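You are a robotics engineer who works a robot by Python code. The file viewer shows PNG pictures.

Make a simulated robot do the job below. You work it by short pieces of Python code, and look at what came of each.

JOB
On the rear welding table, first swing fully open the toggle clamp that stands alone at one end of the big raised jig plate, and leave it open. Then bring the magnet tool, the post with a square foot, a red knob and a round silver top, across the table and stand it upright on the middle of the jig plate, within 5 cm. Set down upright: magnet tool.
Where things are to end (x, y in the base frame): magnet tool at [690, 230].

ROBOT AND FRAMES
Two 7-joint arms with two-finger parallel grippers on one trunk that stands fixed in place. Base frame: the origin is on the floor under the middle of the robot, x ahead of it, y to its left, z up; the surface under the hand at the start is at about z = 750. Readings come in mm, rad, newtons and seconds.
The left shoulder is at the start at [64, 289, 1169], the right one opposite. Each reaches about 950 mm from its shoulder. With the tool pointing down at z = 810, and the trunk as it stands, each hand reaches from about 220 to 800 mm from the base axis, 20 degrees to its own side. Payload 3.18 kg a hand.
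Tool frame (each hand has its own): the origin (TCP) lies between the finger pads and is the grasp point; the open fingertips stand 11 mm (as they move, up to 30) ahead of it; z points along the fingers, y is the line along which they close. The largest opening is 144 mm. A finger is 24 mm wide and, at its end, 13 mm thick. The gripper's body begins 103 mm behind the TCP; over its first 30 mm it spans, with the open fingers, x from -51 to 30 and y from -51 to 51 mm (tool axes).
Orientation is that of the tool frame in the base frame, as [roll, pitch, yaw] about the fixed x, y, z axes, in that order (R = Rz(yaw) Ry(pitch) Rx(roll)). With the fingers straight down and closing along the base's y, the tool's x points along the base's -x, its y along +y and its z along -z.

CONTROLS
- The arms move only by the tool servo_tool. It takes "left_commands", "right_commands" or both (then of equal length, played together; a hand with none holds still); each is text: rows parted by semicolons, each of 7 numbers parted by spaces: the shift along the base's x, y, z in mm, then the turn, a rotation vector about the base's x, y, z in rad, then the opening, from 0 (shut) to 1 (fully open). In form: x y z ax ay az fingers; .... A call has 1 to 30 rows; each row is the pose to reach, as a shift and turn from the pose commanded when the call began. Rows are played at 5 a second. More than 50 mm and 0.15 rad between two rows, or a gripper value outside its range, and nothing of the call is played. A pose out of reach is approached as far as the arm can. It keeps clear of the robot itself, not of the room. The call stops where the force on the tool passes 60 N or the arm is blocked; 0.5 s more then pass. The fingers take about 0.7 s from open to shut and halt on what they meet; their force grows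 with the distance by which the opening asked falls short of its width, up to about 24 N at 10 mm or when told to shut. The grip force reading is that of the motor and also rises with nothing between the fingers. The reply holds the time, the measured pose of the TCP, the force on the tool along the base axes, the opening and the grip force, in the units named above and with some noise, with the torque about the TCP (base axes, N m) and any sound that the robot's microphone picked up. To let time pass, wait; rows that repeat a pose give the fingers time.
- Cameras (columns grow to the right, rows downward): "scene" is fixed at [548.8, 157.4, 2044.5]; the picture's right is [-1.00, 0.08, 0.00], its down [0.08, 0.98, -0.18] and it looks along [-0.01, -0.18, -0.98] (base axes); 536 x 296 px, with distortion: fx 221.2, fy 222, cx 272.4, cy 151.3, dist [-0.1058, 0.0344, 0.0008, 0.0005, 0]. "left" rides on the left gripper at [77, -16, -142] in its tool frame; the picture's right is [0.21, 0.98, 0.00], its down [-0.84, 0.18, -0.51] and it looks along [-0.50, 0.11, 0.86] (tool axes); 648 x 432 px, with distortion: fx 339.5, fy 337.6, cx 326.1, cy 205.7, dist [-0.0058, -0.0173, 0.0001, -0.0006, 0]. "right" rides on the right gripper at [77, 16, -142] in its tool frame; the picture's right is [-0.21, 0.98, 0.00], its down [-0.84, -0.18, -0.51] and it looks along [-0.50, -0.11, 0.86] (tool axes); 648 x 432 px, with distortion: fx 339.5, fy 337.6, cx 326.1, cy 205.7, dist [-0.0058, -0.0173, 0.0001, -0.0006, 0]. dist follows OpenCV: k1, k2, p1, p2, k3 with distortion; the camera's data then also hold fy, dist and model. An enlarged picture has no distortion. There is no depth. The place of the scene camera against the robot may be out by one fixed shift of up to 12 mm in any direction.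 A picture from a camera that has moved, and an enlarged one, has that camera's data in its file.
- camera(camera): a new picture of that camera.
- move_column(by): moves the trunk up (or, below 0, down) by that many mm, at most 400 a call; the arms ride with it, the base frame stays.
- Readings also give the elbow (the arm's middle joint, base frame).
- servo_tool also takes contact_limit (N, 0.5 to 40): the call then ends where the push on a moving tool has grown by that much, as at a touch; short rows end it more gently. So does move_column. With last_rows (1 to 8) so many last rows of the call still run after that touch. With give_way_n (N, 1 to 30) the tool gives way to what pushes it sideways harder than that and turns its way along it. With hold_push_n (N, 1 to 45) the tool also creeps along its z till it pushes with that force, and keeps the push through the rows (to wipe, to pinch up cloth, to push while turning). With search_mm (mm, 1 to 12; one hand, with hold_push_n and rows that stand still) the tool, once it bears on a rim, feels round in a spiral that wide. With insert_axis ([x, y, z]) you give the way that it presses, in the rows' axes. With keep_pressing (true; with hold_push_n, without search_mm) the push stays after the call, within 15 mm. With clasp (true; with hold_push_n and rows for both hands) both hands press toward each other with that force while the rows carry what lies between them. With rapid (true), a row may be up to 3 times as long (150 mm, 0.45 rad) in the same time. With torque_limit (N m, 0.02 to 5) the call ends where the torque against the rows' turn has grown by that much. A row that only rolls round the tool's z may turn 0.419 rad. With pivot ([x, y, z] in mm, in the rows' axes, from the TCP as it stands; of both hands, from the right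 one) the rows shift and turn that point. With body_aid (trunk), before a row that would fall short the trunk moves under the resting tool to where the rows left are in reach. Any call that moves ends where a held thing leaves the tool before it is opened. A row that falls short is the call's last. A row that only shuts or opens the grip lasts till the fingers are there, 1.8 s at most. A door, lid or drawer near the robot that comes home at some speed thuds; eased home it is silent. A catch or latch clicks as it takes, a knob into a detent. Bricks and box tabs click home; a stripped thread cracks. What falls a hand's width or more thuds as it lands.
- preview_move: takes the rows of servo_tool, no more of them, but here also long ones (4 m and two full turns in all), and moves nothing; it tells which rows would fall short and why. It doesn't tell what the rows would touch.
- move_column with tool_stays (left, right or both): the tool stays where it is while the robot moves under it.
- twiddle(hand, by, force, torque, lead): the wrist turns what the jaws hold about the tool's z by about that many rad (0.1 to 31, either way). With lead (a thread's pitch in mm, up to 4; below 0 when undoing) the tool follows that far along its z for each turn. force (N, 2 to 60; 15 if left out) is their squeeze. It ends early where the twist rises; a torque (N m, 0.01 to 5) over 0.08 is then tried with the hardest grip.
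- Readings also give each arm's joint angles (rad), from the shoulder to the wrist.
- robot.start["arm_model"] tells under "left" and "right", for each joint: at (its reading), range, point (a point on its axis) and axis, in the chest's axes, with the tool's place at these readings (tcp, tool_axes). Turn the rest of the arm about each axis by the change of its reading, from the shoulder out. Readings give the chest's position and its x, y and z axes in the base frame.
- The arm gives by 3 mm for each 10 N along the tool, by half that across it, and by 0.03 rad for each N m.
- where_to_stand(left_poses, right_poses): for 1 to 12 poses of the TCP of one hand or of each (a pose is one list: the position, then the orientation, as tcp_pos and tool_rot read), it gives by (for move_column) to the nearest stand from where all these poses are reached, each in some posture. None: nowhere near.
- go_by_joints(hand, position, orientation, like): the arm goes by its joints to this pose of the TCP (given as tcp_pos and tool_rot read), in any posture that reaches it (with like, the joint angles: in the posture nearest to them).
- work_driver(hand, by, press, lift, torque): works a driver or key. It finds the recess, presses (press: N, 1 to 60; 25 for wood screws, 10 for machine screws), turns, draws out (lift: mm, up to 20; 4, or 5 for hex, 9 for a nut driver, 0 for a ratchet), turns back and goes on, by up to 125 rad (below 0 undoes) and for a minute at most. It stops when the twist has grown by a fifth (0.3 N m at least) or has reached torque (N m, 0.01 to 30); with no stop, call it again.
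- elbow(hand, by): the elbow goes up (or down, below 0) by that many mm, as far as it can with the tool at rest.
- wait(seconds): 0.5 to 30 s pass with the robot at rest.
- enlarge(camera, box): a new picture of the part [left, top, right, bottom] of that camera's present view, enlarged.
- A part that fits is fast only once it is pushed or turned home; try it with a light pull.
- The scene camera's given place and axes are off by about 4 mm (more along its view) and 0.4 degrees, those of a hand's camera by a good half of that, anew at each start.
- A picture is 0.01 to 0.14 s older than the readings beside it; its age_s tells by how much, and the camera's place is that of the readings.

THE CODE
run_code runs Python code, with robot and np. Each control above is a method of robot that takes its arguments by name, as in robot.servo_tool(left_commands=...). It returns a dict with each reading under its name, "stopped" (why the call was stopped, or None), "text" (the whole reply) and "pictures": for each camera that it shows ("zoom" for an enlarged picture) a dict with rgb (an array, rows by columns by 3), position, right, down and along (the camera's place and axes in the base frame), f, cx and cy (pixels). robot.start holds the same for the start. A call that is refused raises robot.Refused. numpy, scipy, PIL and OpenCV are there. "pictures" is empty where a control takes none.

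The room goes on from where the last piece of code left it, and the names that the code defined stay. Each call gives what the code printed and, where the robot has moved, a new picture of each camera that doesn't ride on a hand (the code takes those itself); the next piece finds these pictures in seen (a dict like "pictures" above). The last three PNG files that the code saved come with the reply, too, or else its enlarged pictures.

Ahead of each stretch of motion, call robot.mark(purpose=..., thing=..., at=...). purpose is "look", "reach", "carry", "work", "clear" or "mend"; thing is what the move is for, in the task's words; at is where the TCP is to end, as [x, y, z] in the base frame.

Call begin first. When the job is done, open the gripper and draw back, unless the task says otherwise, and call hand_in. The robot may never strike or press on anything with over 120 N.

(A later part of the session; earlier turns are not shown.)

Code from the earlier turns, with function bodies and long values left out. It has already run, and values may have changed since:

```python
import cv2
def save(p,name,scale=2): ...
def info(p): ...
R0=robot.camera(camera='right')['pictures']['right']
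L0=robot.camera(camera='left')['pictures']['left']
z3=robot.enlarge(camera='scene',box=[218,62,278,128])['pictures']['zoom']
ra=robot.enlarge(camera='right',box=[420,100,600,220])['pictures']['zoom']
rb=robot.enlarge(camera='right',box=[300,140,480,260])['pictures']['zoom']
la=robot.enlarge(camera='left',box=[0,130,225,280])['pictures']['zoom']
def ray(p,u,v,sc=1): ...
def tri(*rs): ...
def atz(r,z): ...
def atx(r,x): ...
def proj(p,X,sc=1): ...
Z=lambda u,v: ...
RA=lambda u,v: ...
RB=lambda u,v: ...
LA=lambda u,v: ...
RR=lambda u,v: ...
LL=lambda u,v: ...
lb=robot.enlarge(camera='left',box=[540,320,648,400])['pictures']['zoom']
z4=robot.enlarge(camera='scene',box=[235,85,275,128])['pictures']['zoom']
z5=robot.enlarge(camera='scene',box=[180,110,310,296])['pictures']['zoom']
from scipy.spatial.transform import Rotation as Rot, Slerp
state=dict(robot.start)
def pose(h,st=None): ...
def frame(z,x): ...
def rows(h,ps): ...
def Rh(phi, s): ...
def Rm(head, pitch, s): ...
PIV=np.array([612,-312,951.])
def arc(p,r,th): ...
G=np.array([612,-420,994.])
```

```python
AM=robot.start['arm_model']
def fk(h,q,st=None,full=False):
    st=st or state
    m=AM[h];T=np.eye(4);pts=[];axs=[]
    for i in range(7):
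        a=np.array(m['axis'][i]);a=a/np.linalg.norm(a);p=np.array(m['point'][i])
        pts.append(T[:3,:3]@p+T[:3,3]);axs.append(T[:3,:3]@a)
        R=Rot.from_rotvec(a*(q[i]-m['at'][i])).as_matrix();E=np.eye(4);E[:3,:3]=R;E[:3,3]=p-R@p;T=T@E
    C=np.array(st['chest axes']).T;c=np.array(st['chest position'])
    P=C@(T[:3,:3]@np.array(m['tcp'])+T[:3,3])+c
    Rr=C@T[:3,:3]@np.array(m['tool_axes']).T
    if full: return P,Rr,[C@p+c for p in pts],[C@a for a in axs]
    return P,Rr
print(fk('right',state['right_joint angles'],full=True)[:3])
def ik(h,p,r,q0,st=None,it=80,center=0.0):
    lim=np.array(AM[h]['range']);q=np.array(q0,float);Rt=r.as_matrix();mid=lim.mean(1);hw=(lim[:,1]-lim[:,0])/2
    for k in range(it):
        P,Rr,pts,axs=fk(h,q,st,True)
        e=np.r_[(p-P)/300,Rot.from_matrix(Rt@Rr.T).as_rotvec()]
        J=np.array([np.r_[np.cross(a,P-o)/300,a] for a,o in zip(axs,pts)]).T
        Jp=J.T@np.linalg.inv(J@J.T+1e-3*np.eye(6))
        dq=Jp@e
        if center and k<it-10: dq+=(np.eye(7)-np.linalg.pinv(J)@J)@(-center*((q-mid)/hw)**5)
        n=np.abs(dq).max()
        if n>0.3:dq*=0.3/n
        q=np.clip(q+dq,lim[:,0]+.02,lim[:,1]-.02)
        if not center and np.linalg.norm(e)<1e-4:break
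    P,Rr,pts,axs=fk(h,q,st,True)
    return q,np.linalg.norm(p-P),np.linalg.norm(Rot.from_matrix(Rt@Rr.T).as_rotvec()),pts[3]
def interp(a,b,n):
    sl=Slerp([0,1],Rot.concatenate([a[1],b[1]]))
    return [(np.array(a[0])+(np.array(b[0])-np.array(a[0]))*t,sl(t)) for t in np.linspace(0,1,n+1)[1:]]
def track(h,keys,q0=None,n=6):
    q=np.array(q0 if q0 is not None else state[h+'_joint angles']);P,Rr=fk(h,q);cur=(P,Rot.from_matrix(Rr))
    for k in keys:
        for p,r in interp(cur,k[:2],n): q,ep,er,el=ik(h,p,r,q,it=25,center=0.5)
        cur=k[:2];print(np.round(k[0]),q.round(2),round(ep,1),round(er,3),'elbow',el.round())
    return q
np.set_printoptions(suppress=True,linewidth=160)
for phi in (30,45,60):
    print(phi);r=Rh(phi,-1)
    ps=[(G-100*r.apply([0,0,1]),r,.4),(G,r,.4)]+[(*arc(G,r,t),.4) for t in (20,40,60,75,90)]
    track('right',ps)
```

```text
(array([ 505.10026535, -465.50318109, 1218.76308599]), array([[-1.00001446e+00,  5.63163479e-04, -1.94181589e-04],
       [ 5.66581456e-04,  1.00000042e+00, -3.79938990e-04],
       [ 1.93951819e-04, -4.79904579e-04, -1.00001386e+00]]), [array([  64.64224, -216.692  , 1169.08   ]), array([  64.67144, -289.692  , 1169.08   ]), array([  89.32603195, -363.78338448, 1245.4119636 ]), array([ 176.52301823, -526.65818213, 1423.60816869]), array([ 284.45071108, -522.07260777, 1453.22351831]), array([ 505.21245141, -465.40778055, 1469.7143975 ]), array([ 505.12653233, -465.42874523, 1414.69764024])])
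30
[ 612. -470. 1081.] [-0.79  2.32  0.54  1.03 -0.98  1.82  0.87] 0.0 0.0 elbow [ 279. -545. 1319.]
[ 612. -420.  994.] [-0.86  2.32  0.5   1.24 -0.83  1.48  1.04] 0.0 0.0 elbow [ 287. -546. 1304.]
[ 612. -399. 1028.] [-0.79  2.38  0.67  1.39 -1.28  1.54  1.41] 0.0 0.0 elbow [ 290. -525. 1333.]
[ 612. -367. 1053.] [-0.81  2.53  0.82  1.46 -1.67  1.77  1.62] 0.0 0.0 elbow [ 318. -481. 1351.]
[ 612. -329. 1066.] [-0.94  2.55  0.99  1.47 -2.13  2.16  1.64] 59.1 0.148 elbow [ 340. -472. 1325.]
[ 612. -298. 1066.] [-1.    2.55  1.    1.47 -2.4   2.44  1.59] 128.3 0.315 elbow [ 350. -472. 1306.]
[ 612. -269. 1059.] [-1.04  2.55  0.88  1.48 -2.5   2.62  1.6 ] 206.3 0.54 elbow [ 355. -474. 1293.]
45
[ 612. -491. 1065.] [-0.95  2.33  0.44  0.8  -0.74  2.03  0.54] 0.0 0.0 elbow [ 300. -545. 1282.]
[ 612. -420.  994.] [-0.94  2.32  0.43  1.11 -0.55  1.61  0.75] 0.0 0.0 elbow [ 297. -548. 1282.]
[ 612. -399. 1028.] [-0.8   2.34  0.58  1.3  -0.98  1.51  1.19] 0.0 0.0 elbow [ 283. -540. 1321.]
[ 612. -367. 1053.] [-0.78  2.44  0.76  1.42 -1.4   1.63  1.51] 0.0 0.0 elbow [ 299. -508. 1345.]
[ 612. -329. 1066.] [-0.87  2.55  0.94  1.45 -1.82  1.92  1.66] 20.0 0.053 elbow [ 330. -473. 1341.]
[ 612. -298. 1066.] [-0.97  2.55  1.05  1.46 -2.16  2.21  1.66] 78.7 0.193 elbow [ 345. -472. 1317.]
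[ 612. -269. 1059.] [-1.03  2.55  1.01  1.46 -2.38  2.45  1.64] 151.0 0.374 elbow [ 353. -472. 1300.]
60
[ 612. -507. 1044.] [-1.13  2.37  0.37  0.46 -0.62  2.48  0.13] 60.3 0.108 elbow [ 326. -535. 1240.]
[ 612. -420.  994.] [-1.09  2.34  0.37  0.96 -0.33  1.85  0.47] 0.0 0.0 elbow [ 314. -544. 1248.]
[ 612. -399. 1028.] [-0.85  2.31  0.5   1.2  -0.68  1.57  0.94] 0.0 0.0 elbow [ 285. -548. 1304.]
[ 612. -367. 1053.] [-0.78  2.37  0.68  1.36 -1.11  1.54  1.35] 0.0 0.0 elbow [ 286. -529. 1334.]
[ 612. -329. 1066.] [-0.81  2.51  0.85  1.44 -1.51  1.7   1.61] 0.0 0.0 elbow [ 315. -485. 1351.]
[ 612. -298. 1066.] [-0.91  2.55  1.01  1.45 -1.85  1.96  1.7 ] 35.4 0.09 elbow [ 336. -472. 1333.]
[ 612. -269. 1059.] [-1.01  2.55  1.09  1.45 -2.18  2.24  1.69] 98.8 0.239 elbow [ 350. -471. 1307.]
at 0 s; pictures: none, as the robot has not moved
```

```python
def Rs(h,s=-1):
    a=np.radians(h); return frame([np.cos(a),np.sin(a),0],[-s*np.sin(a),s*np.cos(a),0])
rng=np.random.default_rng(0)
lim=np.array(AM['right']['range'])
def sols(h,p,r,n=14):
    out=[]
    for i in range(n):
        q,ep,er,el=ik(h,np.array(p,float),r,rng.uniform(lim[:,0],lim[:,1]),it=70,center=0.5)
        if ep<1 and er<.01 and not any(np.abs(q-o[0]).max()<.5 for o in out): out.append((q,el))
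    return out
G=np.array([612,-428,994.])
for name,p,r in [('pre h20',G-100*Rs(20).apply([0,0,1]),Rs(20)),('mag top',[709,-476,900],Rm(0,25,1)),('place top',[690,230,1075],Rm(35,25,1)),('place under',[690,230,1075],Rm(35,25,-1))]:
    print(name)
    for q,el in sols('right',p,r): print('  ',q.round(2),el.round())
```

```text
pre h20
   [-0.33  0.53  0.6   2.18 -1.72  0.73  0.59] [ -29. -488.  877.]
   [-0.72  0.98  0.55  2.18  2.84 -0.13  2.98] [ -50. -601. 1016.]
   [-0.09  0.25  0.73  2.18  1.78 -1.18 -2.06] [  33. -399.  822.]
mag top
   [ 1.12  1.25 -1.39  1.8   0.33 -0.65 -1.6 ] [ 194. -625. 1102.]
   [ 1.72 -0.33  2.14  1.8   0.15 -1.49  1.53] [ 417. -195. 1182.]
   [ 0.79 -0.32  0.98  1.8   0.64 -1.56  2.56] [ 311. -199.  915.]
place top
   [ 1.92 -0.12 -1.89  1.35 -2.64  0.85  1.26] [ 411. -216. 1258.]
place under
   [ 1.5  -0.1  -1.37  1.35  0.82 -1.17  1.33] [ 421. -223. 1127.]
at 0 s; pictures: none, as the robot has not moved
```

```python
def P6(p,r): return [float(v) for v in np.round(p,1)]+[float(v) for v in r.as_euler('xyz').round(4)]
for name,p,r in [('pre h20',G-100*Rs(20).apply([0,0,1]),Rs(20)),('g',G,Rs(20)),('g60',*arc(G,Rs(20),60)),('mag top',[709,-476,900],Rm(0,25,1))]+[('place %d %d'%(h,p),[690,230,1075],Rm(h,p,1)) for h in (20,35,50) for p in (10,25)]+[('above %d %d'%(h,p),[690,230,1170],Rm(h,p,1)) for h in (35,50) for p in (10,25)]:
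    print(name,robot.where_to_stand(right_poses=[P6(p,r)])['text'])
```

```text
pre h20 by: 0.0
g by: 0.0
g60 by: 0.0
mag top by: 0.0
place 20 10 by: 0.0
place 20 25 by: 0.0
place 35 10 by: 0.0
place 35 25 by: -200.0
place 50 10 by: 0.0
place 50 25 by: -200.0
above 35 10 by: 100.0
above 35 25 by: 100.0
above 50 10 by: 0.0
above 50 25 by: 0.0
at 0 s; pictures: scene
```

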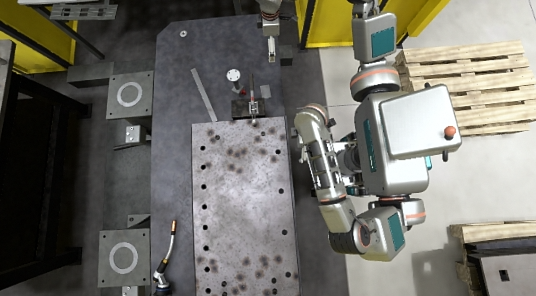

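```python
def seq(h0,mh,mp,ph):
    r=Rs(h0);z=r.apply([0,0,1])
    a=arc(G,r,60);rm=Rm(mh,mp,1);zm=rm.apply([0,0,1]);M=np.array([709,-476,900.])
    return [(G-90*z,r),(G,r),arc(G,r,30),a,(a[0]-80*a[1].apply([0,0,1]),a[1]),(M-110*zm,rm),(M,rm),(M+[0,0,250],rm),(np.array([700,-150,1160.]),Rm((mh+ph)/2,mp,1)),(np.array([690,230,1110.]),Rm(ph,mp,1)),(np.array([690,230,1075.]),Rm(ph,mp,1))]
for h0 in (0,20):
  for q0 in ([-0.33,0.53,0.6,2.18,-1.72,0.73,0.59],[-0.09,0.25,0.73,2.18,1.78,-1.18,-2.06]):
    S=seq(h0,0,20,35);q,ep,er,el=ik('right',S[0][0],S[0][1],q0,center=.3);print('--',h0,q.round(2),ep)
    track('right',S[1:],q)
```

```text
-- 0 [-0.14  0.01  0.52  2.43 -2.62  0.91  0.87] 3.8131724593878115e-13
[ 612. -428.  994.] [ 0.1   0.03  0.43  2.21 -2.75  0.91  0.86] 0.0 0.0 elbow [ 105. -313.  807.]
[ 612. -391. 1046.] [ 0.18  0.02  0.34  2.33 -2.84  1.08  0.46] 31.7 0.159 elbow [ 134. -306.  811.]
[ 612. -333. 1073.] [ 0.18  0.19  0.1   2.46 -2.84  1.19  0.29] 101.5 0.478 elbow [ 137. -360.  818.]
[ 532. -333. 1073.] [ 0.99  1.3  -1.    2.49 -2.84  2.05  1.58] 199.3 1.268 elbow [ 173. -633. 1108.]
[ 606. -476.  938.] [ 0.9   1.53 -1.24  2.25 -2.84  0.84  1.41] 100.0 0.607 elbow [ 104. -652. 1147.]
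[ 709. -476.  900.] [ 0.26  0.58  0.04  1.8  -2.84  0.89 -0.1 ] 9.6 0.056 elbow [ 154. -489.  876.]
[ 709. -476. 1150.] [ 1.31  1.29 -1.    1.92 -2.61  1.    0.54] 0.0 0.0 elbow [ 188. -633. 1145.]
[ 700. -150. 1160.] [ 1.89  0.79 -1.65  2.03 -2.82  1.14  0.99] 0.0 0.0 elbow [ 334. -527. 1235.]
[ 690.  230. 1110.] [ 1.95 -0.1  -1.87  1.39 -2.75  0.87  1.35] 0.0 0.0 elbow [ 409. -223. 1270.]
[ 690.  230. 1075.] [ 1.89 -0.11 -1.9   1.39 -2.84  0.88  1.4 ] 0.9 0.005 elbow [ 415. -221. 1248.]
-- 0 [-0.3   0.34  0.38  2.43  0.62 -0.64 -1.36] 4.582862941503293e-13
[ 612. -428.  994.] [-0.05  0.51  0.17  2.21  0.37 -0.63 -1.07] 0.0 0.0 elbow [  58. -472.  852.]
[ 612. -391. 1046.] [ 0.06  0.76 -0.03  2.32  0.17 -0.87 -1.07] 0.0 0.0 elbow [  93. -540.  904.]
[ 612. -333. 1073.] [ 0.35  0.93 -0.42  2.4   0.1  -1.18 -1.19] 0.0 0.0 elbow [ 155. -575.  960.]
[ 532. -333. 1073.] [ 0.09  1.12 -0.33  2.49  0.02 -1.3  -0.97] 72.9 0.143 elbow [  98. -613. 1003.]
[ 606. -476.  938.] [ 0.24  1.48 -0.57  2.16  0.1  -0.74 -1.38] 0.0 0.0 elbow [  99. -651. 1124.]
[ 709. -476.  900.] [ 0.8   1.21 -1.06  1.8   0.16 -0.63 -1.58] 0.0 0.0 elbow [ 179. -621. 1066.]
[ 709. -476. 1150.] [ 1.47  1.32 -1.19  1.92  1.05 -0.96 -2.04] 0.0 0.0 elbow [ 185. -635. 1161.]
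[ 700. -150. 1160.] [ 1.58  0.77 -1.28  2.03  0.99 -1.31 -1.69] 0.0 0.0 elbow [ 347. -522. 1162.]
[ 690.  230. 1110.] [ 1.62 -0.07 -1.47  1.38  0.78 -1.1  -1.68] 0.0 0.0 elbow [ 426. -234. 1166.]
[ 690.  230. 1075.] [ 1.55 -0.07 -1.49  1.39  0.69 -1.08 -1.66] 0.0 0.0 elbow [ 425. -234. 1140.]
-- 20 [-0.36  0.62  0.55  2.17 -1.66  0.59  0.64] 3.410605131648481e-13
[ 612. -428.  994.] [-0.13  0.83  0.2   2.03 -1.88  0.33  1.04] 0.0 0.0 elbow [  49. -563.  927.]
[ 612. -391. 1046.] [ 0.08  0.78  0.21  2.23 -2.52  0.9   0.93] 0.0 0.0 elbow [ 100. -550.  915.]
[ 612. -333. 1073.] [ 0.55  1.14 -0.4   2.37 -2.84  1.17  1.12] 31.3 0.149 elbow [ 165. -616. 1039.]
[ 537. -346. 1097.] [ 0.1   1.22  0.12  2.49 -2.84  1.22  1.1 ] 39.7 0.102 elbow [  99. -632. 1048.]
[ 606. -476.  938.] [-0.02  0.6   0.27  2.16 -2.84  1.05 -0.11] 9.8 0.05 elbow [  69. -503.  873.]
[ 709. -476.  900.] [ 0.26  0.58  0.04  1.8  -2.84  0.89 -0.1 ] 9.6 0.056 elbow [ 154. -489.  876.]
[ 709. -476. 1150.] [ 1.31  1.29 -1.    1.92 -2.61  1.    0.54] 0.0 0.0 elbow [ 188. -633. 1145.]
[ 700. -150. 1160.] [ 1.89  0.79 -1.65  2.03 -2.82  1.14  0.99] 0.0 0.0 elbow [ 334. -527. 1235.]
[ 690.  230. 1110.] [ 1.95 -0.1  -1.87  1.39 -2.75  0.87  1.35] 0.0 0.0 elbow [ 409. -223. 1270.]
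[ 690.  230. 1075.] [ 1.89 -0.11 -1.9   1.39 -2.84  0.88  1.4 ] 0.9 0.005 elbow [ 415. -221. 1248.]
-- 20 [-0.09  0.27  0.7   2.17  1.75 -1.14 -2.06] 2.604892696897332e-13
[ 612. -428.  994.] [ 0.    0.48  0.38  2.03  1.52 -0.78 -2.01] 0.0 0.0 elbow [  74. -468.  851.]
[ 612. -391. 1046.] [ 0.    1.12  0.07  2.23  0.8  -0.6  -1.37] 0.0 0.0 elbow [  86. -618. 1010.]
[ 612. -333. 1073.] [ 0.63  1.21 -0.52  2.37  0.75 -1.12 -1.31] 0.0 0.0 elbow [ 164. -625. 1063.]
[ 537. -346. 1097.] [ 0.57  1.61 -0.51  2.49  0.65 -0.98 -0.99] 47.4 0.087 elbow [  89. -654. 1182.]
[ 606. -476.  938.] [ 0.38  1.5  -0.72  2.16  0.08 -0.74 -1.35] 0.0 0.0 elbow [ 102. -651. 1131.]
[ 709. -476.  900.] [ 0.81  1.21 -1.07  1.8   0.16 -0.63 -1.57] 0.0 0.0 elbow [ 180. -621. 1067.]
[ 709. -476. 1150.] [ 1.48  1.32 -1.2   1.92  1.05 -0.95 -2.04] 0.0 0.0 elbow [ 185. -635. 1161.]
[ 700. -150. 1160.] [ 1.58  0.77 -1.28  2.03  0.99 -1.31 -1.69] 0.0 0.0 elbow [ 347. -522. 1162.]
[ 690.  230. 1110.] [ 1.62 -0.07 -1.47  1.38  0.78 -1.1  -1.68] 0.0 0.0 elbow [ 426. -234. 1166.]
[ 690.  230. 1075.] [ 1.55 -0.07 -1.49  1.39  0.69 -1.08 -1.66] 0.0 0.0 elbow [ 425. -234. 1140.]
at 0 s; pictures: none, as the robot has not moved
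```

```python
import time
def rod(a,t):
    K=np.array([[0,-a[2],a[1]],[a[2],0,-a[0]],[-a[1],a[0],0]]);return np.eye(3)+np.sin(t)*K+(1-np.cos(t))*K@K
_pre={h:([np.array(a)/np.linalg.norm(a) for a in AM[h]['axis']],[np.array(p) for p in AM[h]['point']]) for h in AM}
def fk(h,q,st=None,full=False):
    st=st or state;m=AM[h];A,Pp=_pre[h]
    R=np.array(st['chest axes']).T.copy();t=np.array(st['chest position'],float);pts=[];axs=[]
    for i in range(7):
        o=R@Pp[i]+t;pts.append(o);axs.append(R@A[i])
        R=R@rod(A[i],q[i]-m['at'][i]);t=o-R@Pp[i]
    P=R@np.array(m['tcp'])+t;Rr=R@np.array(m['tool_axes']).T
    return (P,Rr,pts,axs) if full else (P,Rr)
def ik(h,p,r,q0,st=None,it=80,center=0.0):
    lim=np.array(AM[h]['range']);q=np.array(q0,float);Rt=r.as_matrix();mid=lim.mean(1);hw=(lim[:,1]-lim[:,0])/2
    for k in range(it):
        P,Rr,pts,axs=fk(h,q,st,True);axs=np.array(axs)
        e=np.r_[(p-P)/300,cv2.Rodrigues(Rt@Rr.T)[0].ravel()]
        J=np.vstack([np.cross(axs,P-np.array(pts)).T/300,axs.T])
        Jp=J.T@np.linalg.inv(J@J.T+1e-4*np.eye(6))
        dq=Jp@e
        if center and k<it-4: dq+=(np.eye(7)-Jp@J)@(-center*((q-mid)/hw)**5)
        n=np.abs(dq).max()
        if n>0.3:dq*=0.3/n
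        q=np.clip(q+dq,lim[:,0]+.02,lim[:,1]-.02)
        if not center and np.linalg.norm(e)<1e-4:break
    P,Rr,pts,axs=fk(h,q,st,True)
    return q,np.linalg.norm(p-P),np.linalg.norm(cv2.Rodrigues(Rt@Rr.T)[0]),pts[3]
def jpath(h,qa,qb):
    qa=np.array(qa);qb=np.array(qb);a=fk(h,qa)[0];b=fk(h,qb)[0];Ps=np.array([fk(h,qa+(qb-qa)*t)[0] for t in np.linspace(0,1,21)])
    d=b-a;t=np.clip((Ps-a)@d/(d@d),0,1);dev=np.linalg.norm(Ps-a-t[:,None]*d,axis=1)
    return round(dev.max()),round(Ps[:,2].min()),round(np.linalg.norm(np.diff(Ps,axis=0),axis=1).sum()),Ps
qs=np.array(state['right_joint angles'])
t0=time.time()
cands=[('side h%d s%d'%(h,s),G-80*Rs(h,s).apply([0,0,1]),Rs(h,s)) for h in (20,35) for s in (-1,1)]+[('top %d s%d'%(f,s),G-80*Rh(f,s).apply([0,0,1]),Rh(f,s)) for f in (35,) for s in (-1,1)]+[('mag %d %d s%d'%(h,p,s),np.array([709,-476,900.])-100*Rm(h,p,s).apply([0,0,1]),Rm(h,p,s)) for h in (0,30) for p in (30,) for s in (-1,1)]
for name,p,r in cands:
    print(name)
    for q,el in sols('right',p,r,16): print('  ',q.round(2),el.round(),jpath('right',qs,q)[:3])
print(time.time()-t0)
```

```text
side h20 s-1
   [-0.8   1.16  0.51  2.16 -1.91 -0.2   1.57] [ -17. -630. 1064.] (91, 949, 403)
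   [-0.05  0.26  0.68  2.16  1.72 -1.15 -2.05] [  47. -401.  822.] (200, 994, 816)
   [-0.35  0.65  0.51  2.16 -1.67  0.55  0.68] [ -23. -522.  902.] (56, 973, 310)
   [ 0.29  1.76 -0.95  2.16  1.42  0.85 -2.05] [  73. -652. 1217.] (107, 994, 397)
   [-0.66  1.04  0.47  2.16  0.05  0.08 -0.6 ] [ -28. -611. 1022.] (91, 994, 311)
   [ 0.57  1.74 -1.19  2.16 -1.32 -0.78  1.51] [  60. -653. 1202.] (181, 980, 480)
side h20 s1
   [ 0.1   1.8  -0.8   2.16  1.42  0.91  1.08] [  85. -649. 1229.] (123, 994, 416)
   [ 0.07  1.8  -0.77  2.16 -1.23 -0.92 -1.57] [  87. -649. 1232.] (141, 979, 421)
   [-0.4   0.73  0.49  2.16 -1.58  0.44 -2.45] [ -29. -543.  923.] (52, 972, 311)
   [-0.73  1.11  0.49  2.16  0.89  0.13  1.71] [ -23. -622. 1045.] (130, 994, 402)
   [-0.14  0.36  0.62  2.16  1.72 -0.98  1.06] [  21. -436.  837.] (175, 994, 754)
side h35 s-1
   [ 0.56  1.69 -1.11  1.88  0.69  0.82 -1.32] [  69. -654. 1191.] (45, 994, 260)
   [-0.18  0.7   0.54  1.88 -1.37  0.99  0.2 ] [  26. -537.  903.] (44, 994, 251)
   [ 0.17  0.3   0.78  1.88  2.09 -1.65 -2.04] [ 123. -418.  832.] (313, 994, 1095)
side h35 s1
   [2.2  0.55 2.53 1.88 1.02 2.23 1.01] [ 332. -496. 1309.] (752, 813, 2205)
   [ 0.07  0.4   0.7   1.88  2.12 -1.45  1.01] [  90. -451.  842.] (287, 994, 1021)
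   [ 2.2   0.55  2.53  1.88 -0.54 -2.23 -0.55] [ 332. -496. 1309.] (993, 741, 3210)
   [-0.04  1.78 -0.62  1.88  0.82  0.96  1.67] [  96. -649. 1224.] (80, 994, 301)
   [-0.1   0.61  0.58  1.88 -1.53  1.12 -2.93] [  41. -512.  880.] (54, 994, 262)
top 35 s-1
   [ 1.86  1.01 -1.66  0.99 -1.63  2.1   0.92] [ 280. -581. 1214.] (262, 1005, 667)
   [ 2.09  0.13  2.11  0.99 -1.02 -2.38 -1.59] [ 393. -365. 1310.] (888, 852, 2846)
   [ 1.59  0.98 -1.15  0.99  2.83 -2.32 -0.56] [ 290. -577. 1171.] (494, 1003, 1376)
   [-0.84  2.32  0.48  0.99 -0.86  1.82  0.78] [ 285. -547. 1306.] (14, 1060, 195)
   [-0.77  2.53  0.01  0.99 -2.43 -1.79 -1.47] [ 307. -499. 1346.] (335, 1060, 826)
   [ 2.09  0.14  2.12  0.99  0.33  2.36 -0.22] [ 392. -366. 1312.] (679, 916, 2088)
top 35 s1
   [ 2.1   0.14  2.13  0.99 -1.05 -2.36  1.55] [ 392. -366. 1312.] (891, 850, 2856)
   [-0.87  2.28  0.59  0.99 -0.96  1.84 -2.32] [ 282. -555. 1295.] (16, 1060, 195)
   [ 1.86  1.01 -1.66  0.99 -1.62  2.1  -2.22] [ 280. -581. 1215.] (262, 1004, 667)
   [-0.77  2.54 -0.01  0.99 -2.41 -1.79  1.67] [ 308. -496. 1347.] (334, 1060, 824)
mag 0 30 s-1
   [ 1.95 -0.34  2.19  2.11 -0.01 -1.65 -1.64] [ 405. -193. 1260.] (769, 875, 2491)
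   [ 0.73 -0.3   0.89  2.11  2.59  2.02  1.55] [ 299. -207.  902.] (503, 901, 1705)
   [ 0.92  1.47 -1.1   2.11  0.65 -0.81  1.38] [ 122. -649. 1138.] (101, 950, 378)
   [-0.61  1.84  0.25  2.11  0.37 -0.69  1.85] [ 154. -638. 1233.] (142, 950, 433)
   [ 0.21  1.31 -0.26  2.11  0.79 -0.93  1.14] [ 109. -639. 1071.] (120, 950, 453)
   [ 2.   -0.3   2.24  2.11  2.14  1.61  0.48] [ 404. -204. 1275.] (725, 800, 2255)
mag 0 30 s1
   [ 0.99  1.48 -1.17  2.11  0.65 -0.8  -1.75] [ 123. -649. 1141.] (101, 950, 378)
   [-0.53  2.26 -0.09  2.11  2.7   0.71  2.3 ] [ 220. -573. 1340.] (246, 950, 828)
   [-0.53  1.99  0.08  2.11  0.2  -0.67 -1.  ] [ 176. -620. 1277.] (121, 950, 400)
   [ 2.01 -0.29  2.25  2.11 -0.06 -1.59  1.41] [ 403. -208. 1281.] (789, 860, 2556)
   [ 0.68 -0.25  0.84  2.11  2.63  2.01 -1.51] [ 288. -221.  888.] (493, 904, 1687)
mag 30 30 s-1
   [-0.53  1.87  0.08  1.66  0.09  0.39  1.31] [ 153. -636. 1243.] (71, 950, 343)
   [-0.55  2.13 -0.15  1.66 -2.04 -0.57 -2.16] [ 199. -601. 1305.] (167, 950, 491)
   [ 1.85  0.04  2.06  1.66 -0.18 -2.14 -1.55] [ 422. -330. 1233.] (835, 856, 2685)
   [ 0.31  1.4  -0.34  1.66 -1.28  0.66  2.22] [ 110. -647. 1108.] (112, 950, 398)
   [ 0.24  0.91  0.23  1.66  1.84 -1.29 -0.26] [ 133. -581.  959.] (293, 950, 942)
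   [-0.85  1.68  0.59  1.66  2.69 -0.44 -1.01] [ 127. -649. 1184.] (224, 950, 848)
   [0.9  0.06 1.04 1.66 2.39 2.7  0.75] [ 344. -337.  938.] (588, 884, 1901)
   [1.89 0.06 2.1  1.66 1.47 2.09 0.12] [ 419. -337. 1244.] (715, 820, 2214)
mag 30 30 s1
   [-0.82  1.69  0.56  1.66  2.71 -0.43  2.11] [ 127. -649. 1186.] (224, 950, 849)
   [ 0.99  1.5  -1.14  1.66 -1.01  0.53 -1.02] [ 117. -651. 1147.] (168, 950, 489)
   [-0.57  2.18 -0.19  1.66 -1.92 -0.63  0.93] [ 210. -591. 1315.] (160, 950, 482)
   [ 0.73  1.48 -0.85  1.66  2.35 -0.56  2.43] [ 115. -650. 1138.] (248, 950, 805)
9.005328178405762
at 0 s; pictures: none, as the robot has not moved
```

```python
def swivel(h,p,r,q,step,n):
    out=[];q=np.array(q);prev=None
    for i in range(n):
        P,Rr,pts,axs=fk(h,q,None,True);axs=np.array(axs)
        J=np.vstack([np.cross(axs,P-np.array(pts)).T/300,axs.T]);nv=np.linalg.svd(J)[2][-1]
        if prev is None: nv=nv*np.sign(nv[1])*np.sign(step)
        elif nv@prev<0: nv=-nv
        prev=nv;q,ep,er,el=ik(h,p,r,q+nv*abs(step));out.append((q,ep,el))
    return out
for h0,qq in ((10,[-0.2,0.3,0.55,2.3,1.2,-0.9,-1.7]),(20,[-0.05,0.26,0.68,2.16,1.72,-1.15,-2.05])):
    r=Rs(h0);p=G-85*r.apply([0,0,1]);q=ik('right',p,r,qq)[0];print(h0)
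    for q,ep,el in swivel('right',p,r,q,0.3,14):
        jp=jpath('right',qs,q);print(q.round(2),round(ep,1),el.round(),jp[:3],'maxx',jp[3][:,0].max().round())
```

```text
10
[-0.31  0.45  0.49  2.31  1.19 -0.6  -1.77] 0.0 [ -28. -462.  861.] (97, 994, 516) maxx 575.0
[-0.38  0.57  0.45  2.31  1.04 -0.46 -1.62] 0.0 [ -39. -499.  888.] (101, 994, 458) maxx 572.0
[-0.43  0.67  0.42  2.31  0.86 -0.36 -1.44] 0.0 [ -44. -525.  911.] (102, 994, 413) maxx 568.0
[-0.47  0.73  0.41  2.31  0.67 -0.3  -1.24] 0.0 [ -45. -543.  930.] (101, 994, 377) maxx 564.0
[-0.5   0.79  0.4   2.31  0.47 -0.27 -1.03] 0.0 [ -45. -556.  944.] (99, 994, 351) maxx 561.0
[-0.53  0.83  0.4   2.31  0.27 -0.25 -0.81] 0.0 [ -45. -566.  957.] (96, 994, 332) maxx 559.0
[-0.56  0.87  0.39  2.31  0.07 -0.25 -0.59] 0.0 [ -43. -576.  969.] (91, 994, 321) maxx 558.0
[-0.58  0.91  0.39  2.31 -0.13 -0.25 -0.37] 0.0 [ -41. -585.  982.] (86, 994, 316) maxx 557.0
[-0.61  0.96  0.39  2.31 -0.32 -0.27 -0.15] 0.0 [ -39. -594.  995.] (80, 994, 317) maxx 558.0
[-0.65  1.01  0.39  2.31 -0.5  -0.3   0.08] 0.0 [ -35. -604. 1011.] (75, 994, 323) maxx 560.0
[-0.71  1.07  0.4   2.31 -0.67 -0.35  0.3 ] 0.0 [ -29. -615. 1032.] (71, 992, 336) maxx 565.0
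[-0.79  1.16  0.42  2.31 -0.8  -0.44  0.52] 0.0 [ -18. -628. 1059.] (75, 977, 355) maxx 572.0
[-0.92  1.25  0.49  2.31 -0.87 -0.55  0.71] 0.0 [  -4. -640. 1090.] (85, 966, 379) maxx 580.0
[-1.09  1.33  0.61  2.31 -0.9  -0.65  0.84] 0.0 [  12. -648. 1118.] (100, 957, 406) maxx 588.0
20
[-0.18  0.4   0.62  2.16  1.74 -0.93 -2.09] 0.0 [   9. -447.  844.] (167, 994, 739) maxx 592.0
[-0.29  0.54  0.56  2.16  1.75 -0.71 -2.14] 0.0 [ -16. -492.  876.] (140, 994, 676) maxx 597.0
[-0.4   0.69  0.51  2.16  1.79 -0.49 -2.22] 0.0 [ -32. -533.  915.] (117, 994, 634) maxx 599.0
[-0.49  0.82  0.49  2.16  1.89 -0.32 -2.34] 0.0 [ -38. -565.  952.] (126, 994, 621) maxx 599.0
[-0.56  0.9   0.48  2.16  2.04 -0.21 -2.51] 0.0 [ -38. -584.  978.] (136, 994, 639) maxx 602.0
[-0.6   0.95  0.48  2.16  2.24 -0.15 -2.71] 0.0 [ -37. -593.  994.] (144, 994, 673) maxx 607.0
[-0.62  0.97  0.48  2.16  2.45 -0.12 -2.92] 0.0 [ -36. -599. 1003.] (151, 994, 714) maxx 612.0
[-0.63  0.98  0.48  2.16  2.51 -0.11 -2.98] 0.0 [ -36. -600. 1005.] (153, 994, 727) maxx 614.0
[-0.63  0.98  0.48  2.16  2.51 -0.11 -2.98] 0.0 [ -36. -600. 1005.] (153, 994, 727) maxx 614.0
[-0.63  0.98  0.48  2.16  2.51 -0.11 -2.98] 0.0 [ -36. -600. 1005.] (153, 994, 727) maxx 614.0
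[-0.63  0.98  0.48  2.16  2.51 -0.11 -2.98] 0.0 [ -36. -600. 1005.] (153, 994, 727) maxx 614.0
[-0.63  0.98  0.48  2.16  2.51 -0.11 -2.98] 0.0 [ -36. -600. 1005.] (153, 994, 727) maxx 614.0
[-0.63  0.98  0.48  2.16  2.51 -0.11 -2.98] 0.0 [ -36. -600. 1005.] (153, 994, 727) maxx 614.0
[-0.63  0.98  0.48  2.16  2.51 -0.11 -2.98] 0.0 [ -36. -600. 1005.] (153, 994, 727) maxx 614.0
at 0 s; pictures: none, as the robot has not moved
```

```python
def boxpts(x,y,z,n=4): return np.array([[a,b,c] for a in np.linspace(*x,n) for b in np.linspace(*y,n) for c in np.linspace(*z,n)])
def handpts(op):
    w=op/2;tip=11+19*(1-op/144)**.6
    return np.vstack([boxpts((-12,12),(w,w+14),(-40,tip)),boxpts((-12,12),(-w-14,-w),(-40,tip)),boxpts((-18,18),(20,max(w+25,51)),(-103,-35)),boxpts((-18,18),(-max(w+25,51),-20),(-103,-35)),boxpts((-55,40),(-55,55),(-250,-103),5),boxpts((40,105),(-30,55),(-175,-125))])
OBS={'handle':((602,622),(-450,-285),(984,1003)),'clamp':((586,638),(-325,-180),(930,1005)),'block':((552,733),(-345,-245),(755,934)),'plate':((470,900),(-235,700),(755,935)),'magnet':((660,750),(-515,-425),(755,962)),'table':((430,1200),(-1000,900),(0,760))}
def clear(p,Rr,op,obs=OBS):
    X=handpts(op)@Rr.T+p;out={}
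    for k,b in obs.items():
        b=np.array(b,float);out[k]=np.linalg.norm(np.maximum(0,np.maximum(b[:,0]-X,X-b[:,1])),axis=1).min()
    return out
H0=10
r=Rs(H0);pre=np.array([522,-445,1000.])
qpre=ik('right',pre,r,[-0.5,0.79,0.4,2.31,0.4,-0.27,-0.95])[0];print(qpre.round(2))
cs=[clear(*fk('right',qs+(qpre-qs)*t),144) for t in np.linspace(0,1,31)]
print({k:round(min(c[k] for c in cs)) for k in OBS})
print(jpath('right',qs,qpre)[3][::2].round())
a=arc(G,r,62);rm=Rm(5,20,1);zm=rm.apply([0,0,1]);M=np.array([709,-476,900.])
off=Rot.from_rotvec([-np.radians(62),0,0]).apply([0,-1,0])
S=[(G,r),arc(G,r,15),arc(G,r,30),a,(a[0]+55*off,a[1]),(np.array([600,-480,1080.]),rm),(M-110*zm,rm),(M,rm),(M+[0,0,250],rm),(np.array([700,-150,1160.]),Rm(20,20,1)),(np.array([690,230,1110.]),Rm(35,20,1)),(np.array([690,230,1075.]),Rm(35,20,1))]
track('right',S,qpre)
```

```text
[-0.55  0.81  0.43  2.33  0.41 -0.26 -0.95]
{'handle': 33, 'clamp': 47, 'block': 68, 'plate': 140, 'magnet': 95, 'table': 143}
[[ 505. -466. 1219.]
 [ 514. -445. 1165.]
 [ 521. -415. 1128.]
 [ 528. -384. 1109.]
 [ 535. -362. 1106.]
 [ 544. -355. 1110.]
 [ 552. -365. 1113.]
 [ 557. -386. 1105.]
 [ 554. -413. 1083.]
 [ 543. -436. 1047.]
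 [ 522. -445. 1000.]]
[ 612. -428.  994.] [-0.13  0.79  0.14  2.14  0.5  -0.38 -1.05] 0.0 0.0 elbow [  47. -551.  914.]
[ 612. -413. 1023.] [-0.08  0.92  0.09  2.22  0.39 -0.54 -1.  ] 0.0 0.0 elbow [  64. -581.  948.]
[ 612. -391. 1046.] [ 0.03  1.08 -0.04  2.29  0.31 -0.72 -0.94] 0.0 0.0 elbow [  89. -609.  994.]
[ 612. -328. 1074.] [ 0.57  1.14 -0.57  2.41  0.41 -1.2  -1.16] 0.0 0.0 elbow [ 169. -612. 1034.]
[ 612. -354. 1122.] [ 0.77  1.29 -0.65  2.4   0.56 -1.14 -1.12] 0.0 0.0 elbow [ 160. -635. 1096.]
[ 600. -480. 1080.] [ 0.47  1.76 -0.52  2.22  0.6  -0.56 -1.69] 0.0 0.0 elbow [  69. -650. 1228.]
[ 606. -485.  938.] [ 0.28  1.55 -0.64  2.1  -0.04 -0.54 -1.32] 0.0 0.0 elbow [  95. -653. 1149.]
[ 709. -476.  900.] [ 0.9   1.25 -1.19  1.76  0.1  -0.47 -1.59] 0.0 0.0 elbow [ 178. -626. 1083.]
[ 709. -476. 1150.] [ 1.54  1.35 -1.27  1.88  1.15 -0.82 -2.21] 0.0 0.0 elbow [ 175. -638. 1168.]
[ 700. -150. 1160.] [ 1.59  0.8  -1.29  2.02  1.   -1.23 -1.75] 0.0 0.0 elbow [ 341. -528. 1165.]
[ 690.  230. 1110.] [ 1.62 -0.07 -1.48  1.38  0.78 -1.09 -1.67] 0.0 0.0 elbow [ 426. -234. 1167.]
[ 690.  230. 1075.] [ 1.55 -0.07 -1.49  1.39  0.69 -1.08 -1.66] 0.0 0.0 elbow [ 425. -234. 1140.]
at 0 s; pictures: none, as the robot has not moved
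```

```python
pre=np.array([512,-446,1003.])
qpre=ik('right',pre,r,qpre)[0];print(qpre.round(2))
cs=[clear(*fk('right',qs+(qpre-qs)*t),144) for t in np.linspace(0,1,31)]
print({k:round(min(c[k] for c in cs)) for k in OBS})
def upd(res):
    for k,v in res.items():
        if k not in('pictures',): state[k]=v
    print(res['text']); return res
robot.mark(purpose='reach',thing='toggle clamp handle',at=[612,-428,994])
res=upd(robot.go_by_joints(hand='right',position=pre.tolist(),orientation=r.as_euler('xyz').tolist(),like=qpre.tolist()))
R1=robot.camera(camera='right')['pictures']['right'];print(info(R1));save(R1,'R1.png')
```

```text
[-0.59  0.8   0.47  2.35  0.42 -0.25 -0.95]
{'handle': 41, 'clamp': 49, 'block': 67, 'plate': 136, 'magnet': 103, 'table': 146}
clock: 4.7
left_tcp_pos: [418.0, -38.3, 1191.8]
left_tool_rot: [-3.141, -0.001, -3.139]
left_force: [-0.4, -0.6, 0.8]
left_ft_torque: [-0.03, 0.0, -0.03]
left_opening: 144.1
left_grasp_force: 0.1
left_joint angles: [2.356, 0.086, -1.649, 1.508, -1.497, 1.965, -2.375]
left_elbow: [338.8, 289.5, 1407.3]
right_tcp_pos: [511.5, -445.6, 1003.1]
right_tool_rot: [-1.575, 0.0, -1.395]
right_force: [-0.6, -0.3, -0.4]
right_ft_torque: [-0.03, 0.01, -0.01]
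right_opening: 143.6
right_grasp_force: 0.1
right_joint angles: [-0.677, 0.911, 0.475, 2.347, -0.12, -0.232, -0.361]
right_elbow: [-60.9, -585.4, 995.3]
trunk travel left (down, up): [-250.0, 119.0]
chest position: [43.4, 0.7, 1171.1]
chest axes: [[0.9979, 0.0, -0.0643], [0.0, 1.0, 0.0], [0.0643, 0.0, 0.9979]]
{'position': array([ 383.3, -547.3,  986.8]), 'right': array([-0.0413,  0.2048, -0.9779]), 'down': array([-0.648 ,  0.7395,  0.1822]), 'along': array([0.7605, 0.6413, 0.1021]), 'f': 339.5, 'cx': 326.1, 'cy': 205.7, 'fy': 337.6, 'dist': array([-0.0058, -0.0173,  0.0001, -0.0006,  0.    ]), 'model': 'radial', 'age_s': 0.026}
at 5 s; pictures: scene, R1.png
```

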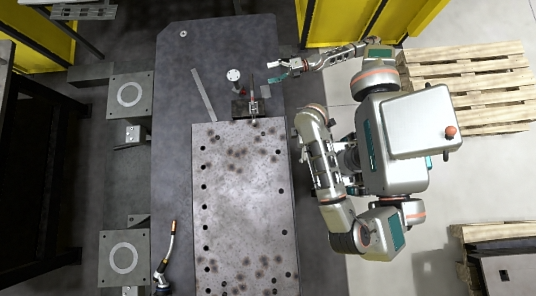

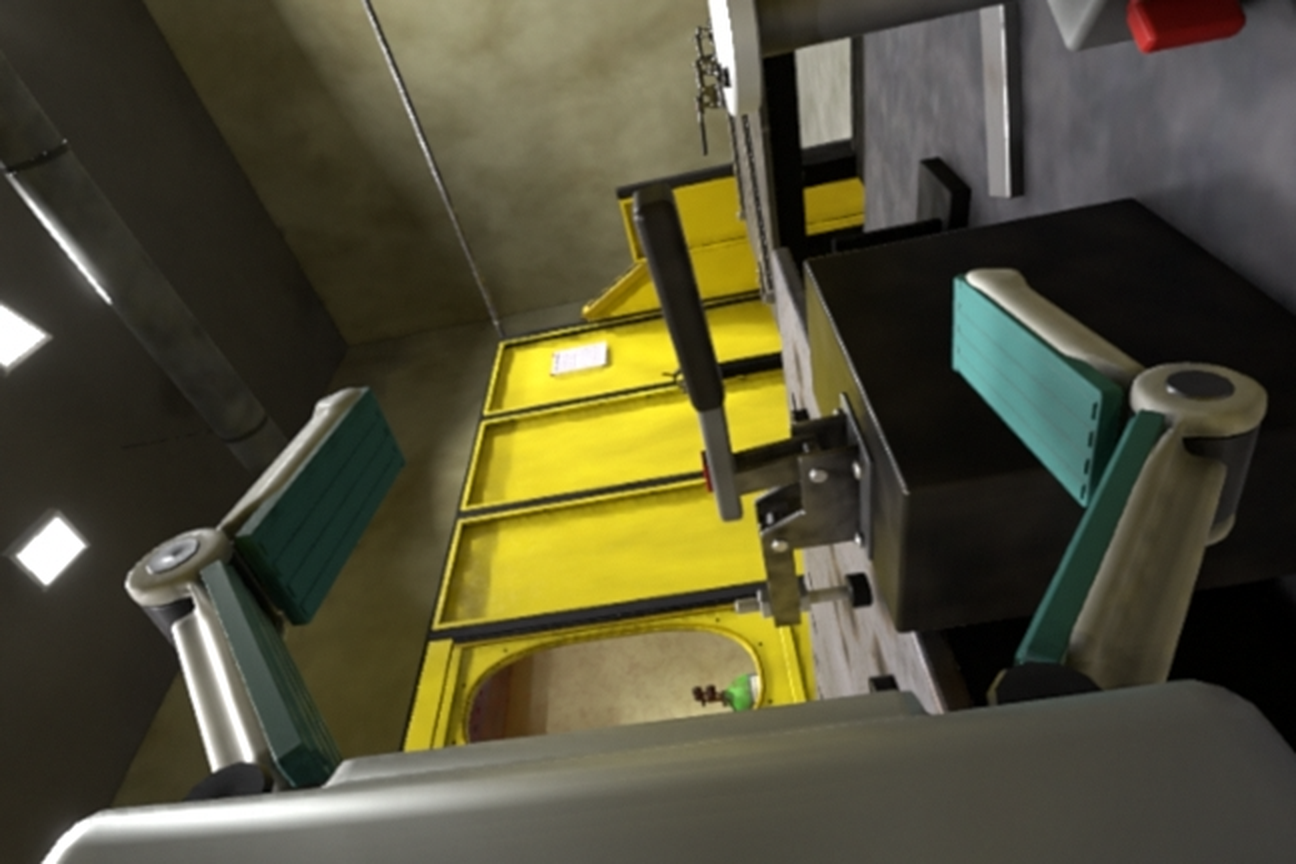

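```python
rc=robot.enlarge(camera='right',box=[320,190,480,320])['pictures']['zoom']
rd=robot.enlarge(camera='right',box=[270,80,450,220])['pictures']['zoom']
re_=robot.enlarge(camera='right',box=[340,0,648,120])['pictures']['zoom']
save(rc,'rc.png');save(rd,'rd.png');save(re_,'re.png')
```

```text
at 5 s; pictures: rc.png, rd.png, re.png
```

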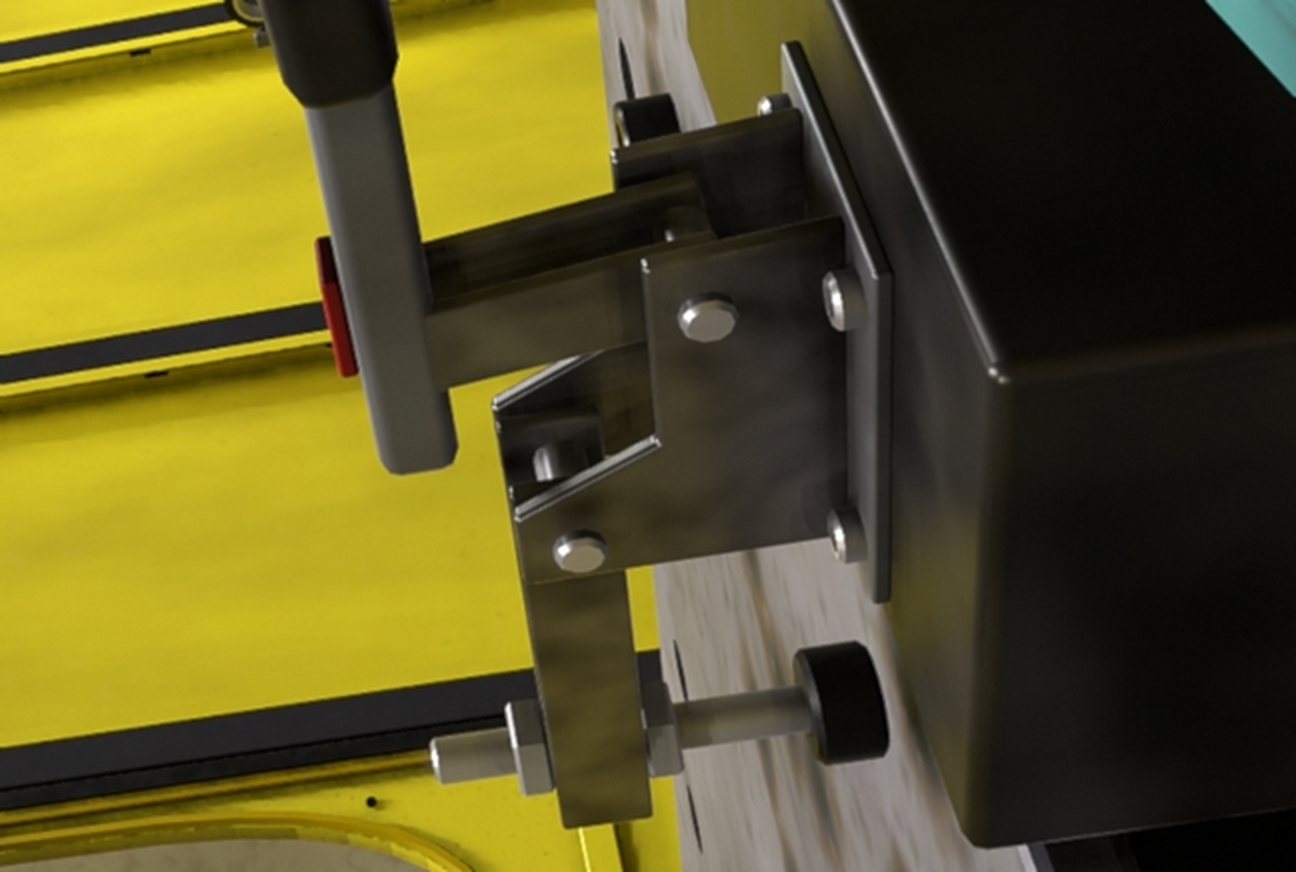

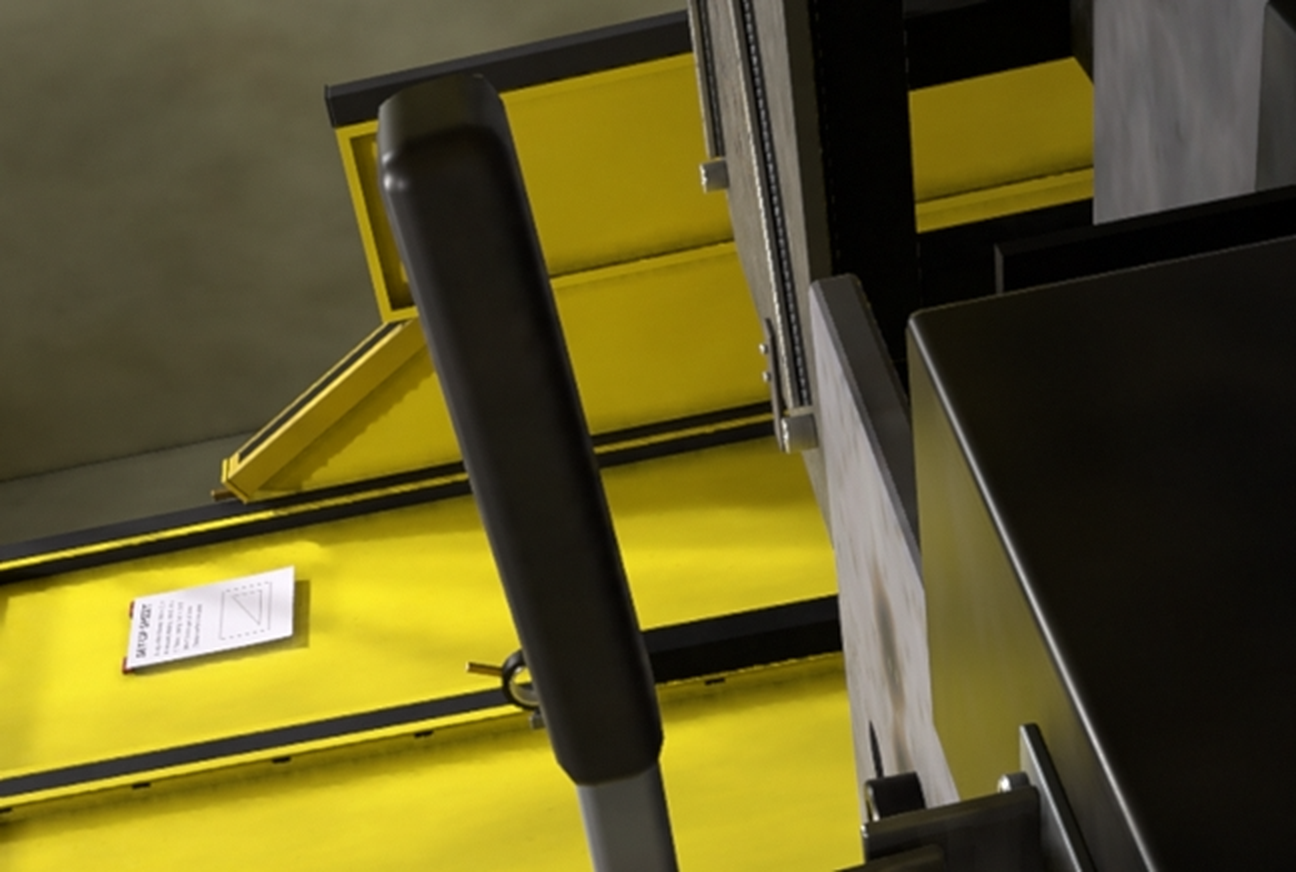

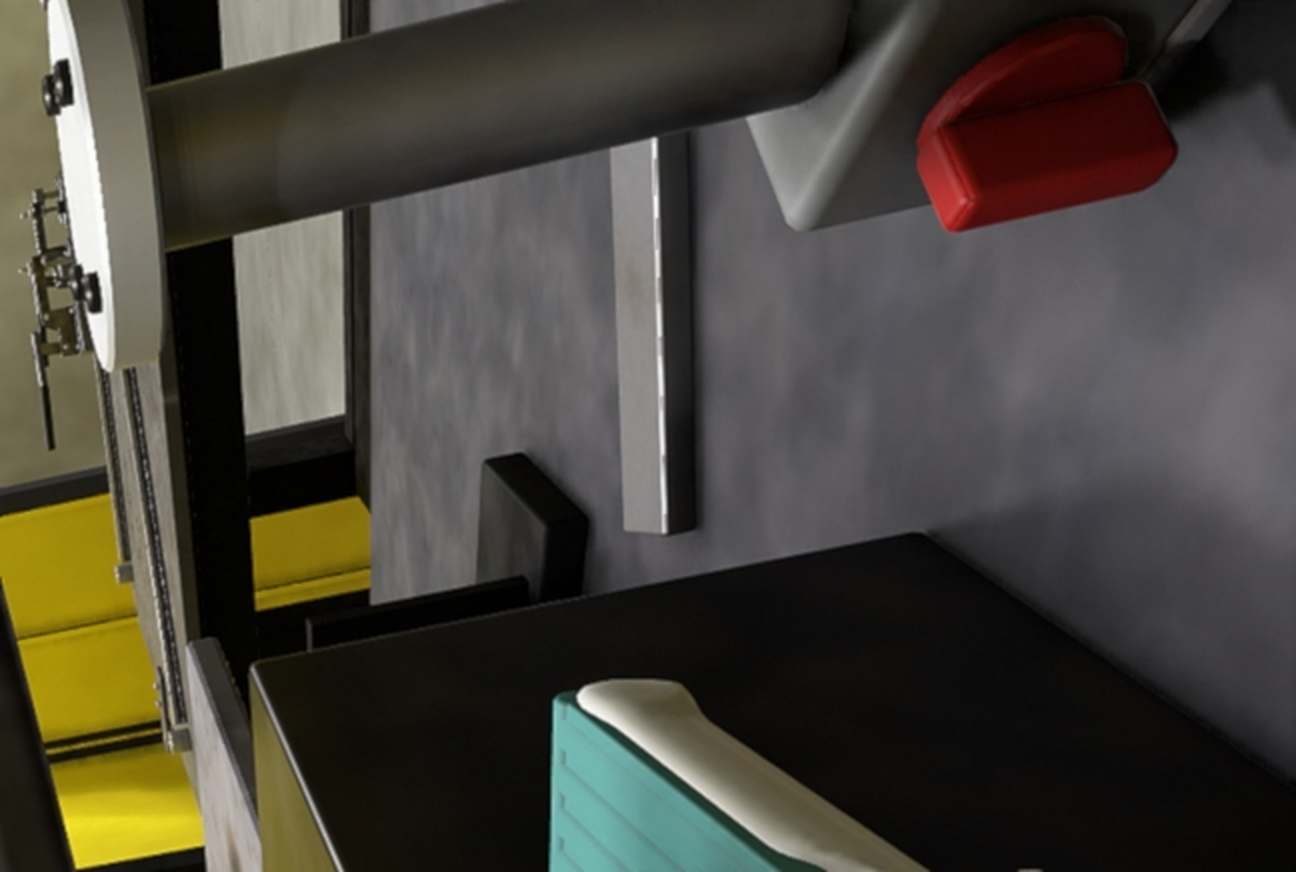

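```python
RC=lambda u,v:ray(rc,u,v,2);RD=lambda u,v:ray(rd,u,v,2);RE=lambda u,v:ray(re_,u,v,2)
print('pin1',tri(RC(708,321),RA(283,268)),'pin2',tri(RC(579,553),RA(607,255)))
print('spindle top',tri(RC(436,759),RA(1146,311),LA(928,596)))
print('block corner',tri(RC(996,375),RA(57,27),LA(380,88)))
print('screw',tri(RC(832,299),RA(229,222),LA(514,283)),tri(RC(837,535),RA(513,168)))
print('block far corner',tri(RE(254,664),RB(962,562)),'block bottom far',tri(RE(925,533),RB(822,295)))
for q in [(388,175),(512,135),(420,320),(555,285),(560,768),(662,735)]: print(q,atx(RD(*q),603),atx(RD(*q),612))
print('screws on top',tri(RE(82,290),RB(388,579)),tri(RE(50,90),RB(212,639)))
print('foot corner',tri(RE(800,222),RB(437,300)))
print('spindle pad',atx(RC(886,710),612))
# plate height
print('plate corner',tri(RD(812,283),RR(996,607)))
print('holes',tri(ray(z5,961,192,3),LL(604,299)),tri(ray(z5,976,371,3),LL(894,358)),tri(ray(z5,992,561,3),LL(1153,411)),tri(ray(z5,1009,765,3),ray(lb,410,651,2)))
print('bolt',tri(ray(z5,894,111,3),LL(438,372)),tri(RR(1183,168),LL(438,372)))
print('spots',tri(RR(1160,87),LL(427,296)),tri(RR(1203,203),LL(476,409)))
```

```text
pin1 (array([ 598.4, -310.5,  949.4]), [0.9, 0.9]) pin2 (array([ 598.3, -264.3,  971.2]), [1.0, 1.0])
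spindle top (array([ 611.6, -196.7, 1001.9]), [2.7, 1.1, 2.1])
block corner (array([ 553.9, -344.1,  928.2]), [2.9, 1.2, 2.9])
screw (array([ 593.7, -316.8,  935.8]), [2.6, 0.7, 2.7]) (array([ 594.4, -264.1,  933.4]), [1.2, 1.2])
block far corner (array([ 733.8, -343.5,  924. ]), [0.3, 0.3]) block bottom far (array([ 772.4, -325.5,  717. ]), [6.3, 6.3])
(388, 175) [ 603.  -449.7 1003.5] [ 612.  -445.7 1004.2]
(512, 135) [ 603.  -451.2  989.3] [ 612.  -447.2  989.4]
(420, 320) [ 603.  -431.6 1003.8] [ 612.  -426.9 1004.5]
(555, 285) [ 603.  -432.5  987.8] [ 612.  -427.8  987.8]
(560, 768) [ 603.  -360.8  999.4] [ 612.  -353.2  999.9]
(662, 735) [ 603.  -363.3  984.9] [ 612.  -355.7  984.8]
screws on top (array([ 688.2, -463.3,  961.9]), [1.0, 1.0]) (array([ 694.1, -499.1,  962.6]), [0.5, 0.5])
foot corner (array([ 708.8, -440.3,  805. ]), [1.9, 1.9])
spindle pad [ 612.  -186.2  920.6]
plate corner (array([ 956.9, -232.9,  914. ]), [2.1, 2.1])
holes (array([505.8, -46.7, 910.6]), [3.4, 3.4]) (array([507.3, 158.2, 906.1]), [2.4, 2.4]) (array([507.7, 362.3, 906.2]), [1.2, 1.2]) (array([ 586.4,  397. , 1129.6]), [109.2, 109.2])
bolt (array([ 573.8, -145.1,  929.8]), [4.3, 4.3]) (array([ 570.6, -147.9,  936.5]), [0.1, 0.1])
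spots (array([ 523.3, -160.7,  924.7]), [0.4, 0.4]) (array([ 600.4, -123.1,  925.3]), [0.6, 0.6])
at 5 s; pictures: none, as the robot has not moved
```

```python
PIV=np.array([612,-311,950.])
G=np.array([611,-427,995.5]);rg=Rot.from_rotvec([-np.radians(2.5),0,0])*Rs(10)
p0,r0=pose('right')
def smooth(n): 
    t=np.linspace(0,1,n+1)[1:];return t*t*(3-2*t)*.6+.4*t
def seg(a,b,n,g0,g1,ts=None):
    sl=Slerp([0,1],Rot.concatenate([a[1],b[1]]));ts=smooth(n) if ts is None else ts
    return [(np.array(a[0])+(np.array(b[0])-np.array(a[0]))*t,sl(min(t,1)),g0+(g1-g0)*min(1,(i+1)/n*1.5)) for i,t in enumerate(ts)]
app=seg((p0,r0),(G,rg),7,1,.36)
sw=[(*arc(G,rg,t),0) for t in range(8,90,8)]
print(robot.preview_move(right_commands=rows('right',app+sw))['text'])
```

```text
every row is in reach
at 5 s; pictures: scene
```

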